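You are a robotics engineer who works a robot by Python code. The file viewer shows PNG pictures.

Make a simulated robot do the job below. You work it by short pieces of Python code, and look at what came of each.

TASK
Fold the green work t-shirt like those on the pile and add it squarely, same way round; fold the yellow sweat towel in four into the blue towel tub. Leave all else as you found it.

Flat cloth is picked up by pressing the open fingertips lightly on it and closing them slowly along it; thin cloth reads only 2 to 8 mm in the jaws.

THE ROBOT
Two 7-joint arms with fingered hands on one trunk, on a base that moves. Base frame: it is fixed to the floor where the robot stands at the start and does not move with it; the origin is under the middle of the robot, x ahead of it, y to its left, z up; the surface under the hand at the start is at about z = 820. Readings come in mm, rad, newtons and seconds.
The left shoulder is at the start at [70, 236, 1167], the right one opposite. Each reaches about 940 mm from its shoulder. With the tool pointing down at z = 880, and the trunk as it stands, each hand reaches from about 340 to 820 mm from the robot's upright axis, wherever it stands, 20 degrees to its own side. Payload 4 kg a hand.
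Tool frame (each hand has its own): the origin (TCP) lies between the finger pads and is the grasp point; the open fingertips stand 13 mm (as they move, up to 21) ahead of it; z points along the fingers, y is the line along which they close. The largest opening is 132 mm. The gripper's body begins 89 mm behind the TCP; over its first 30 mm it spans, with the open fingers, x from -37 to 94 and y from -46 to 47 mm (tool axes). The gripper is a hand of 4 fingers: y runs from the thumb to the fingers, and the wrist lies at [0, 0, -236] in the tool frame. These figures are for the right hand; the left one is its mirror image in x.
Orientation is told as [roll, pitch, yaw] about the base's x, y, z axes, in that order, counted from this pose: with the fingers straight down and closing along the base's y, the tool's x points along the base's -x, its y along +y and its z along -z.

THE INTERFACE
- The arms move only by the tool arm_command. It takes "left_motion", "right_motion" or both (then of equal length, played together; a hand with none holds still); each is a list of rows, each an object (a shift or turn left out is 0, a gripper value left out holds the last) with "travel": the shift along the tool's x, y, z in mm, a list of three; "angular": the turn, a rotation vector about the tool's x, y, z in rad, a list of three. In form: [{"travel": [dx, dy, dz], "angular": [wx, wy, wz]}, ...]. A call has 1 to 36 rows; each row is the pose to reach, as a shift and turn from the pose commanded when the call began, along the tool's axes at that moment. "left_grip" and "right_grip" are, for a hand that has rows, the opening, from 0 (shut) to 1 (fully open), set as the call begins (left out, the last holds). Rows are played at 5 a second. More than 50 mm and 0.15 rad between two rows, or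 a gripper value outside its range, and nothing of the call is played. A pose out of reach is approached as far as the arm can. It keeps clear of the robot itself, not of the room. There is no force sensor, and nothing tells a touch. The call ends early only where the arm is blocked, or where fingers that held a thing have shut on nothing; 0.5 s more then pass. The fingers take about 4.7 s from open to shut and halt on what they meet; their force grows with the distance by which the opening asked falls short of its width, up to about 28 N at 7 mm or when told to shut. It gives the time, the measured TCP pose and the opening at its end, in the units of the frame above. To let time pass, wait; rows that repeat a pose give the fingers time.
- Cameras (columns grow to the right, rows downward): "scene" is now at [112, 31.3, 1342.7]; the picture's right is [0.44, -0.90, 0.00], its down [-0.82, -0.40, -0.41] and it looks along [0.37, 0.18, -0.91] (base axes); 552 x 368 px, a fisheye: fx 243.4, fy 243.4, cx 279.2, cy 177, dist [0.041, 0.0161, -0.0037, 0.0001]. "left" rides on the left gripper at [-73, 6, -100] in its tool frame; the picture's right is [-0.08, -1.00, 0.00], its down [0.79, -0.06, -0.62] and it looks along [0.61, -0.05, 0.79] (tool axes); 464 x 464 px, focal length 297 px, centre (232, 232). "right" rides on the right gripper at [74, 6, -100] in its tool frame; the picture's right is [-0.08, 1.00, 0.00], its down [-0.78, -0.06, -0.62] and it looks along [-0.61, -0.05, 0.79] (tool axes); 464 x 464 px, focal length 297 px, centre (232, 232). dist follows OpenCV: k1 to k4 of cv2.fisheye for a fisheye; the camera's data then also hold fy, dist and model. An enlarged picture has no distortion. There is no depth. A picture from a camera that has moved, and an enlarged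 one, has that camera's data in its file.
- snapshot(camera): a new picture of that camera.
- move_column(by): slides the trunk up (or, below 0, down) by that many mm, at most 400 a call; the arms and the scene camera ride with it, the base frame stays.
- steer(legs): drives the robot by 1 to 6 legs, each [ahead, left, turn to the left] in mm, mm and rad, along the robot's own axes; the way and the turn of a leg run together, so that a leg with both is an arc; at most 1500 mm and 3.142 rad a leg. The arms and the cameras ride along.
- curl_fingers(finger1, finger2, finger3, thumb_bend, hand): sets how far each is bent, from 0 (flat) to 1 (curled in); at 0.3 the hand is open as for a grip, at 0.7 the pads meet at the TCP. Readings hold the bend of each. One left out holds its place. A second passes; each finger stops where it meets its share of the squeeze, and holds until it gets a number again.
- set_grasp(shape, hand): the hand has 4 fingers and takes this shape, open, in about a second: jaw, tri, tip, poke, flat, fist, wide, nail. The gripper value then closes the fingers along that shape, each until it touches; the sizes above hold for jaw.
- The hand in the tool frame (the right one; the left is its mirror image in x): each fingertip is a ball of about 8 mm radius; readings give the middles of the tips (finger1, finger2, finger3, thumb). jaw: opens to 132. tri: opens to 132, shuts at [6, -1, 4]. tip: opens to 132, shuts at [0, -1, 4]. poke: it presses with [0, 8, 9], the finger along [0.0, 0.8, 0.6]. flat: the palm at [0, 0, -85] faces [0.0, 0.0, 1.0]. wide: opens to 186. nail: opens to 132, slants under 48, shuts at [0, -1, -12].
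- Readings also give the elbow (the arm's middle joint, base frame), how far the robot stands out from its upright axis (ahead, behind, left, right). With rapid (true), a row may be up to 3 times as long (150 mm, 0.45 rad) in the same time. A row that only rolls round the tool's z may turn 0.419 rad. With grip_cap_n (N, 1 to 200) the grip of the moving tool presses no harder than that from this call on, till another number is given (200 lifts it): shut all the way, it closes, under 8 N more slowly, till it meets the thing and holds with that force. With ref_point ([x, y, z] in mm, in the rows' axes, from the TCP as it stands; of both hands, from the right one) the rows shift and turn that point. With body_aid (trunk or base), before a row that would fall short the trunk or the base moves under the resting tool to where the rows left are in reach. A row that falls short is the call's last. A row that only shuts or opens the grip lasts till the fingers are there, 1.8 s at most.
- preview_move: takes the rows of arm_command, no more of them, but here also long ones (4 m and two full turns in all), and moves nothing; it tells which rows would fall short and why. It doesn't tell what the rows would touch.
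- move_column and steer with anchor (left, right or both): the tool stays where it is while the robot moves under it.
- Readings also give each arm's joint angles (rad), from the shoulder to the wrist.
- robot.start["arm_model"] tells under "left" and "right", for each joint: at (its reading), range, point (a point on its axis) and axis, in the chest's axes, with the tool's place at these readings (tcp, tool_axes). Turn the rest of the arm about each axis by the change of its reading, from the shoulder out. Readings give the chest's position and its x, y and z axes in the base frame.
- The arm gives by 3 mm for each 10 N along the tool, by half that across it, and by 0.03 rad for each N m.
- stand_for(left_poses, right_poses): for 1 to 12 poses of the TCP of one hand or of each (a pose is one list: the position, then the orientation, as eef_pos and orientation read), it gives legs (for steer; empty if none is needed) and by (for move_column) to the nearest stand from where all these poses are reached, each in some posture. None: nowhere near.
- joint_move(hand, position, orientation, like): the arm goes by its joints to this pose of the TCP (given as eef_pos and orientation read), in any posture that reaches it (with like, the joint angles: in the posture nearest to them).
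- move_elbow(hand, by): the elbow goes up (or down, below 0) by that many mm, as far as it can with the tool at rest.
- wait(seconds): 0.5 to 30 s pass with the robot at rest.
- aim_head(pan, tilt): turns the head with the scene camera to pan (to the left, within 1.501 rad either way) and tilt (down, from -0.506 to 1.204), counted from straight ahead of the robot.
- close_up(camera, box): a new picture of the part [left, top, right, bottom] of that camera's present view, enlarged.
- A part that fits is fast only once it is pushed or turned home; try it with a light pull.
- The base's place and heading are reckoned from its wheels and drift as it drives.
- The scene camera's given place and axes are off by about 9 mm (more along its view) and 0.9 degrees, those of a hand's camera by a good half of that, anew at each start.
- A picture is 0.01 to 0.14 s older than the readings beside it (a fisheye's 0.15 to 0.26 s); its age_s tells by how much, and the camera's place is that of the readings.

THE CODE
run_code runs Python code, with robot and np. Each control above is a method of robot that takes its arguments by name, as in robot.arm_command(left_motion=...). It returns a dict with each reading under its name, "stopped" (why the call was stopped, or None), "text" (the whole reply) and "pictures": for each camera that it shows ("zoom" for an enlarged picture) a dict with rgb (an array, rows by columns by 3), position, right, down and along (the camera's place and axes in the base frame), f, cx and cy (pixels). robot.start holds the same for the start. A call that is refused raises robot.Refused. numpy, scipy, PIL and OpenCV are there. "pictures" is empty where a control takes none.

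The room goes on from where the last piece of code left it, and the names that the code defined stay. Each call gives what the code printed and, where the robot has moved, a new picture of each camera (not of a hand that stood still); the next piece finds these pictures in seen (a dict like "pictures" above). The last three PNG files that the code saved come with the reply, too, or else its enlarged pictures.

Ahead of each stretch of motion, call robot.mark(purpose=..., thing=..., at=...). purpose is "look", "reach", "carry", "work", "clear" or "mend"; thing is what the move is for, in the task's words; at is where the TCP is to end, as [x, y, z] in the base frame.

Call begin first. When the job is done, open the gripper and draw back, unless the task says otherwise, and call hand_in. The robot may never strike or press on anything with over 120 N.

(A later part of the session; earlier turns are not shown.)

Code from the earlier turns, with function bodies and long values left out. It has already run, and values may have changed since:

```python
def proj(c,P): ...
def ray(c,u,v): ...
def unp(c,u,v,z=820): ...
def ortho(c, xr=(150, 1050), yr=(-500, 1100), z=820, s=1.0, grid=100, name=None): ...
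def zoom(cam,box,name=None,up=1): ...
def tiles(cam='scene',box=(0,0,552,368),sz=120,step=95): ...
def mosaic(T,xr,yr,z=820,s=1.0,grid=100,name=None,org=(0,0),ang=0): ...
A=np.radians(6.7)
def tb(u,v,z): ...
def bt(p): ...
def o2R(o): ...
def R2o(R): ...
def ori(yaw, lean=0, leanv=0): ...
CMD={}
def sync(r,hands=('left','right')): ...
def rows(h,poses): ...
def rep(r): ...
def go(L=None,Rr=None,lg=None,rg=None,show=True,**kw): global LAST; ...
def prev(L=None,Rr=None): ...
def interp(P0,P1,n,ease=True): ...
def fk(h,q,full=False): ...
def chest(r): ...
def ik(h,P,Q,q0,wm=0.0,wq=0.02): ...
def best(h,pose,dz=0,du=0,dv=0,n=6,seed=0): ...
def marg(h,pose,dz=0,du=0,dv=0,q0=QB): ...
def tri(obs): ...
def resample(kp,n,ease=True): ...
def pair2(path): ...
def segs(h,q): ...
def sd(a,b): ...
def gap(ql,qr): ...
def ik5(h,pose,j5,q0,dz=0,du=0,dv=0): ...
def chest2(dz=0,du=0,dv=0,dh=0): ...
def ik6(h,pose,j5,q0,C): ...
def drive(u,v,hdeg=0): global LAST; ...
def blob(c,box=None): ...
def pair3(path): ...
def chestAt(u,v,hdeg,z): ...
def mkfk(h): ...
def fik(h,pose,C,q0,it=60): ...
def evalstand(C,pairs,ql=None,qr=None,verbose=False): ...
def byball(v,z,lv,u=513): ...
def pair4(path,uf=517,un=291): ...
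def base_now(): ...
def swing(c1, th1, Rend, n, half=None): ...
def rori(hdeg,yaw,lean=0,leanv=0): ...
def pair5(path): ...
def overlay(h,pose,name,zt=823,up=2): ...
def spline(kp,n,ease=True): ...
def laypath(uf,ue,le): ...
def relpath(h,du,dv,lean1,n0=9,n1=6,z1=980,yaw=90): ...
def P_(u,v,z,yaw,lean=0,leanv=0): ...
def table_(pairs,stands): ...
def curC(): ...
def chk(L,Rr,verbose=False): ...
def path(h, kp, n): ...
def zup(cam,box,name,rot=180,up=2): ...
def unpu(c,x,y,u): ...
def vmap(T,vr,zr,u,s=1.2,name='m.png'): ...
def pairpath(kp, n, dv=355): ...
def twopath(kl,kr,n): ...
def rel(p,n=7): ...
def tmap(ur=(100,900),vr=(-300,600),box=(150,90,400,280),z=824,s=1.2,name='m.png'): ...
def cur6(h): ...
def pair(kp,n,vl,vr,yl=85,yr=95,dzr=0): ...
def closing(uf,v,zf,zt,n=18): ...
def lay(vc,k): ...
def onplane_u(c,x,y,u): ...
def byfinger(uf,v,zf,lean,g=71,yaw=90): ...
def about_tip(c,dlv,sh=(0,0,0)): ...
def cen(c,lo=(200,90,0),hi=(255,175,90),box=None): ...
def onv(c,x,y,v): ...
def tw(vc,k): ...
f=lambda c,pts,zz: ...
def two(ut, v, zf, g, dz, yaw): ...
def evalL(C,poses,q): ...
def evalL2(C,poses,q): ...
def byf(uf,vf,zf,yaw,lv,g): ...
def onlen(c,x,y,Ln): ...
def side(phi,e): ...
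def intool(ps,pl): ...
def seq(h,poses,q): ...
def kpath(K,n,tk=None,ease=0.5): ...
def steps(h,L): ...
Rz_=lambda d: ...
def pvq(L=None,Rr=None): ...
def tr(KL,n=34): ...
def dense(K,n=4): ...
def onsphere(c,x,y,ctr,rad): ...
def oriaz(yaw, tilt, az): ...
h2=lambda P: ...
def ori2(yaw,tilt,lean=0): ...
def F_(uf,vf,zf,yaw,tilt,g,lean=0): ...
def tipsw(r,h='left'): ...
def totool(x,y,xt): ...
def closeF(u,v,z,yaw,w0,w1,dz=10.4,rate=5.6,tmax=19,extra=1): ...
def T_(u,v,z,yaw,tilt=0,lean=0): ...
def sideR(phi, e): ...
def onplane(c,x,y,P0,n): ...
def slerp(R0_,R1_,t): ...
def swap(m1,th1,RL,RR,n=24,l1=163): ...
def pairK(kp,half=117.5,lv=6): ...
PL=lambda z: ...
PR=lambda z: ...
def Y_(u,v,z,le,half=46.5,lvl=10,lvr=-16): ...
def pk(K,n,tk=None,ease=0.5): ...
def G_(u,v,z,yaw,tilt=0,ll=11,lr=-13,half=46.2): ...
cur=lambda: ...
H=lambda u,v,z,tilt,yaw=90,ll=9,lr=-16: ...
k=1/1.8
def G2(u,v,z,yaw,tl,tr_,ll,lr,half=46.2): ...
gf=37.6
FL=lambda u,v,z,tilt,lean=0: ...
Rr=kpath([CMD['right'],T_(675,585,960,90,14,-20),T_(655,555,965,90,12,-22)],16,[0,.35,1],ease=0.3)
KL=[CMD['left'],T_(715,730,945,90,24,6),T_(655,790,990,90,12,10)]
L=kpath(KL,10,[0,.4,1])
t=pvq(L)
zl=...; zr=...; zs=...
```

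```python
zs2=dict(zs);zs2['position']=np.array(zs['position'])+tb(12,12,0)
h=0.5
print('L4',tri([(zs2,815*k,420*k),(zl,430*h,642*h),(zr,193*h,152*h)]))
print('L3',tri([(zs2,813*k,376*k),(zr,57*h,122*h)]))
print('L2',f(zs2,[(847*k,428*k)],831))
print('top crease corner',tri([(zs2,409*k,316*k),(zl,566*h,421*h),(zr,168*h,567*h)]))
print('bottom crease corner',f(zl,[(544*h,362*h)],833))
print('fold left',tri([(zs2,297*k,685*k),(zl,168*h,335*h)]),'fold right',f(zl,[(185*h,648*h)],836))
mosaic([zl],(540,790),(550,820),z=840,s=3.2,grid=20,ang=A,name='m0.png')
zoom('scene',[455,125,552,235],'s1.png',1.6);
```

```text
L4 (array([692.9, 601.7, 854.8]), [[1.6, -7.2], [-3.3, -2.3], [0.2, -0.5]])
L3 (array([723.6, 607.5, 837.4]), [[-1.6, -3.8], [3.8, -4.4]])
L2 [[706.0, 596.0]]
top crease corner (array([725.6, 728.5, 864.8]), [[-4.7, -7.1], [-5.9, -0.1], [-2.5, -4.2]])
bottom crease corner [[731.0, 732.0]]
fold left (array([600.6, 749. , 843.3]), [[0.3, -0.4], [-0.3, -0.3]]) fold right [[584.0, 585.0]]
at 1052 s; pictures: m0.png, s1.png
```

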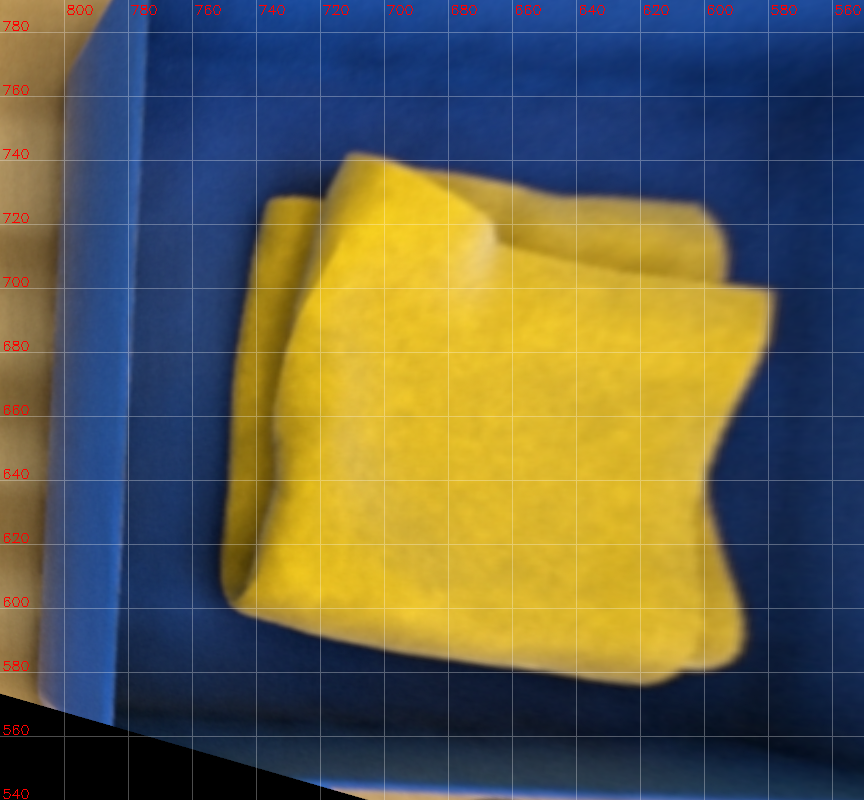

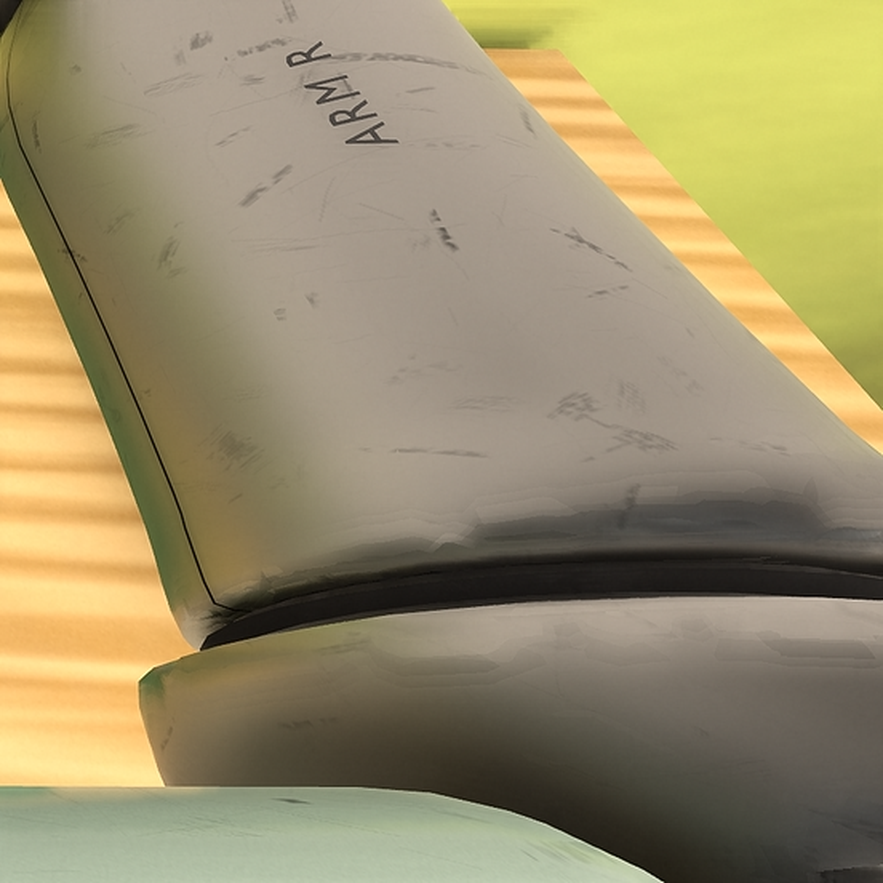

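```python
za=zoom('left',[205,105,295,195],'l0.png',1.8)
zb=zoom('right',[190,170,280,260],'r0.png',1.8)
zc=zoom('scene',[205,100,240,130],'s0.png',1.5)
```

```text
at 1052 s; pictures: l0.png, r0.png, s0.png
```

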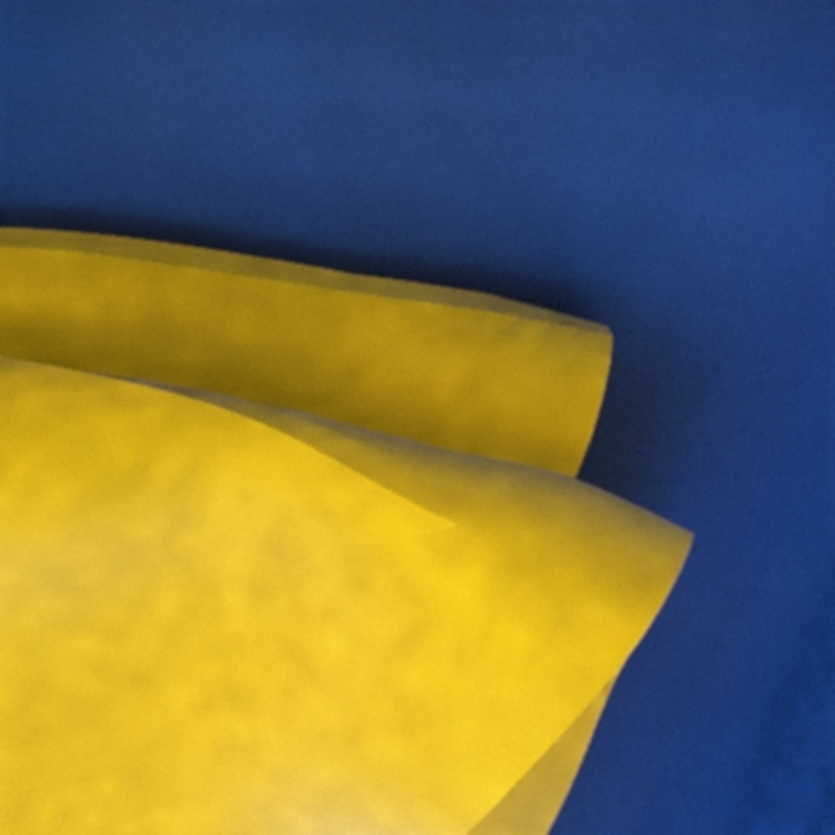

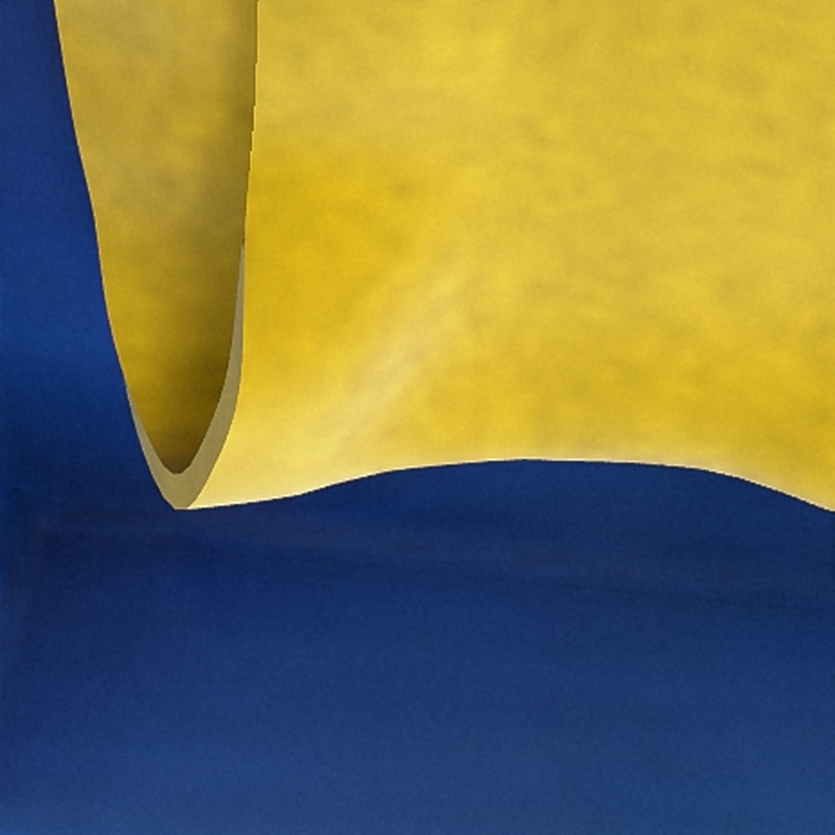

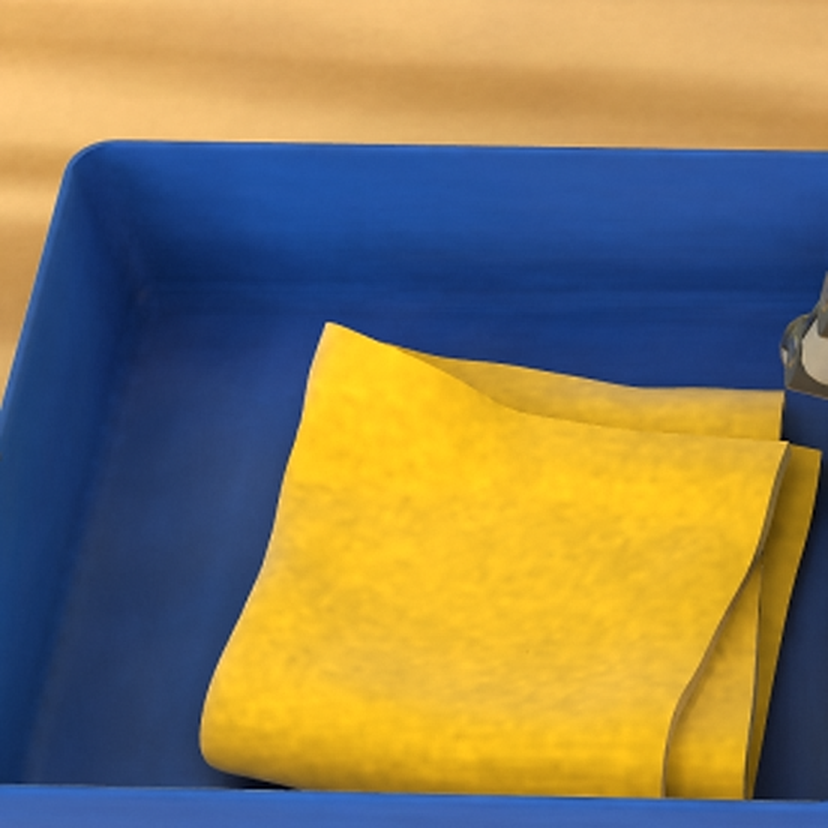

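```python
L=kpath([CMD['left'],T_(450,760,1040,90,8,10)],12)
Rr=kpath([CMD['right'],T_(450,330,1040,90,8,-10)],12)
t=pvq(L,Rr);print(steps('left',L),steps('right',Rr),t)
if 'every row' in t:
    robot.mark(purpose='clear',thing='yellow sweat towel',at=Rr[-1][0].tolist())
    r=go(L,Rr,lg=1.0,rg=1.0)
    zs=zoom('scene',[180,85,270,165],'s0.png',1.6)
    zp=zoom('scene',[445,125,545,235],'s1.png',1.6)
    zl=zoom('left',[120,340,300,464],'l0.png',1.6)
```

```text
(np.float64(22.1), 0.007) (np.float64(32.5), 0.023) every row is in reach
t 1054.8 stopped None
left uvz [ 449.2  759.9 1041.2] err [-0.8 -0.1  1.2] rot [ 0.006 -0.003  0.005] w 131.9 bend [0.3, 0.3, 0.3, 0.29]
   tips [[-22.9, 73.8, 5.5], [-0.1, 74.2, 6.0], [22.7, 73.9, 5.7], [0.4, -76.1, 3.3]] j [2.075, 1.133, -2.066, 2.213, -1.201, 0.098, -0.48]
right uvz [ 449.2  330.4 1040.2] err [-0.8  0.4  0.2] rot [ 0.001 -0.005 -0.001] w 131.9 bend [0.3, 0.3, 0.3, 0.28]
   tips [[23.7, 74.1, 4.7], [-0.2, 74.3, 4.8], [-22.3, 73.6, 6.3], [0.2, -75.1, 4.4]] j [1.855, 0.852, -1.808, 2.215, -1.237, 0.03, -0.202]
at 1055 s; pictures: scene, right, left, s0.png, s1.png, l0.png
```

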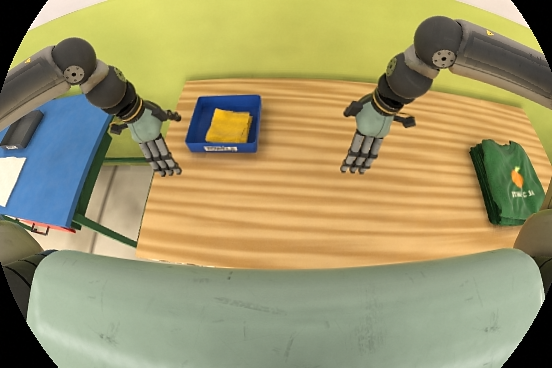

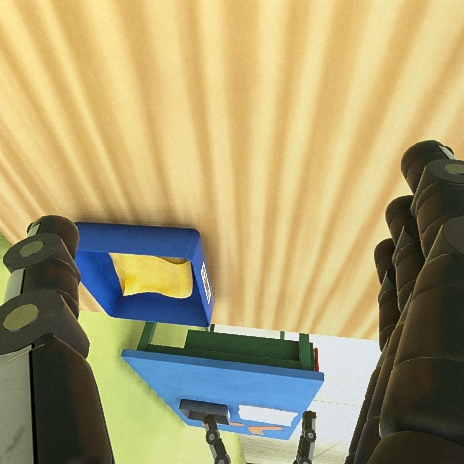

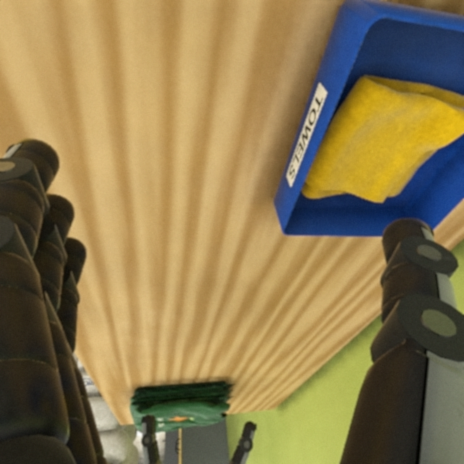

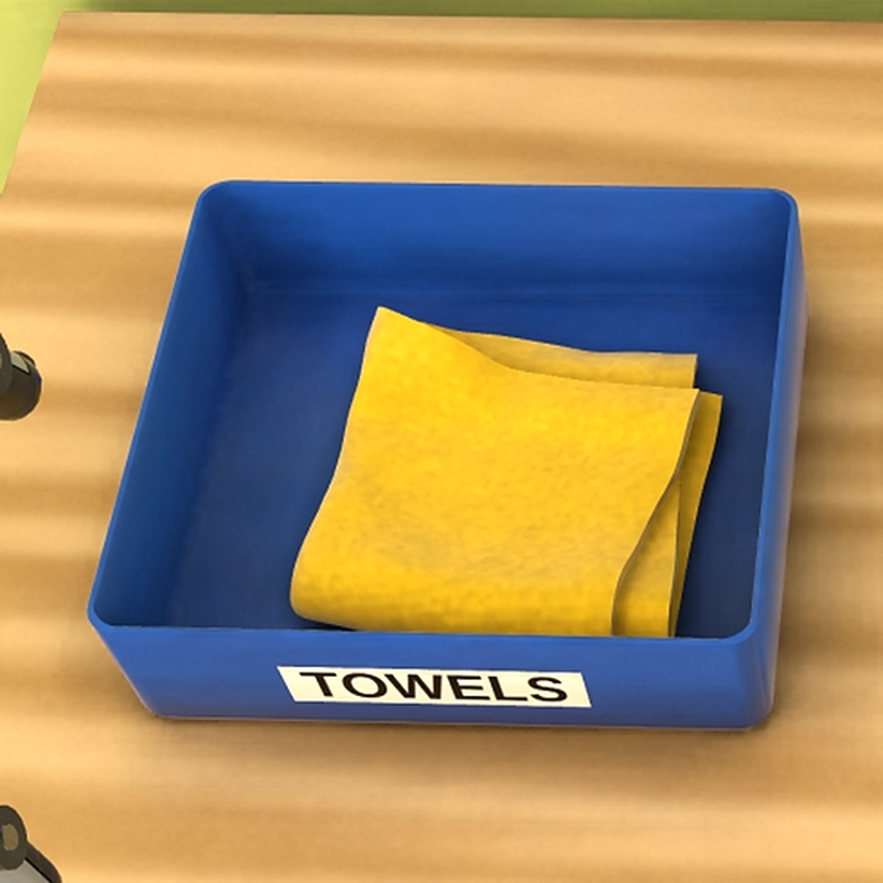

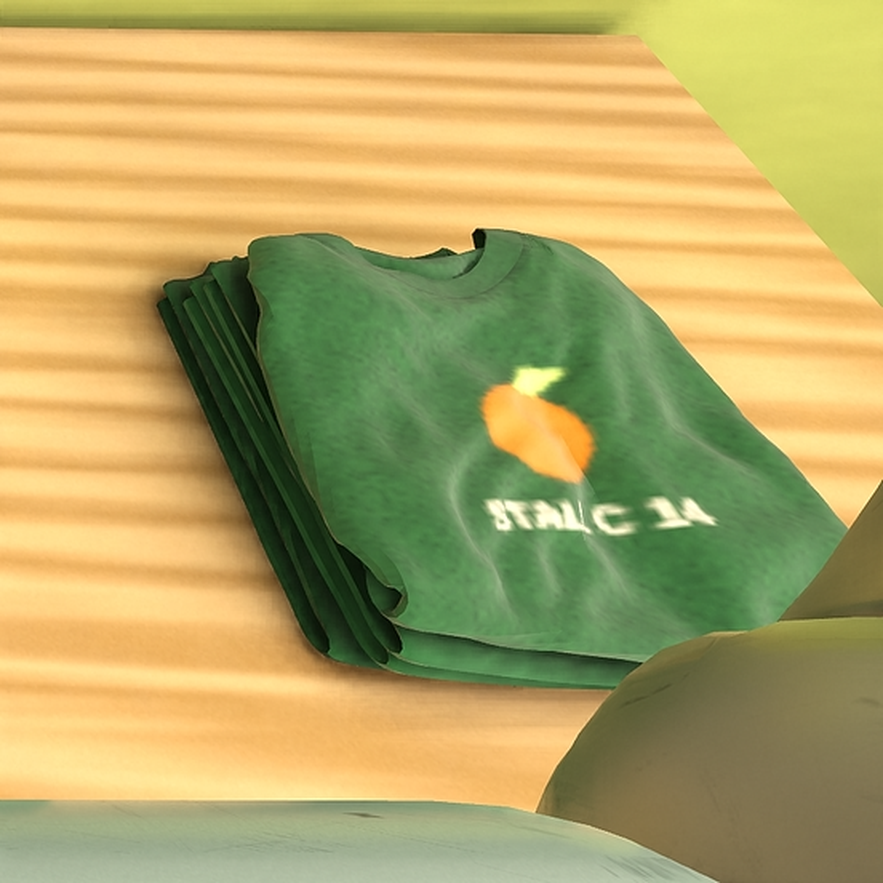

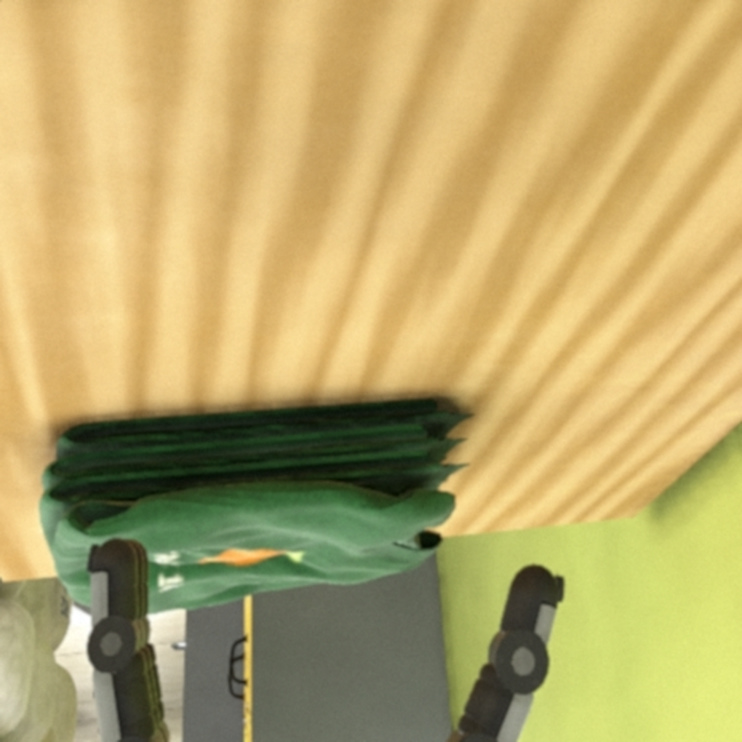

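Request:
hand_in()

```text
Handed in.
```

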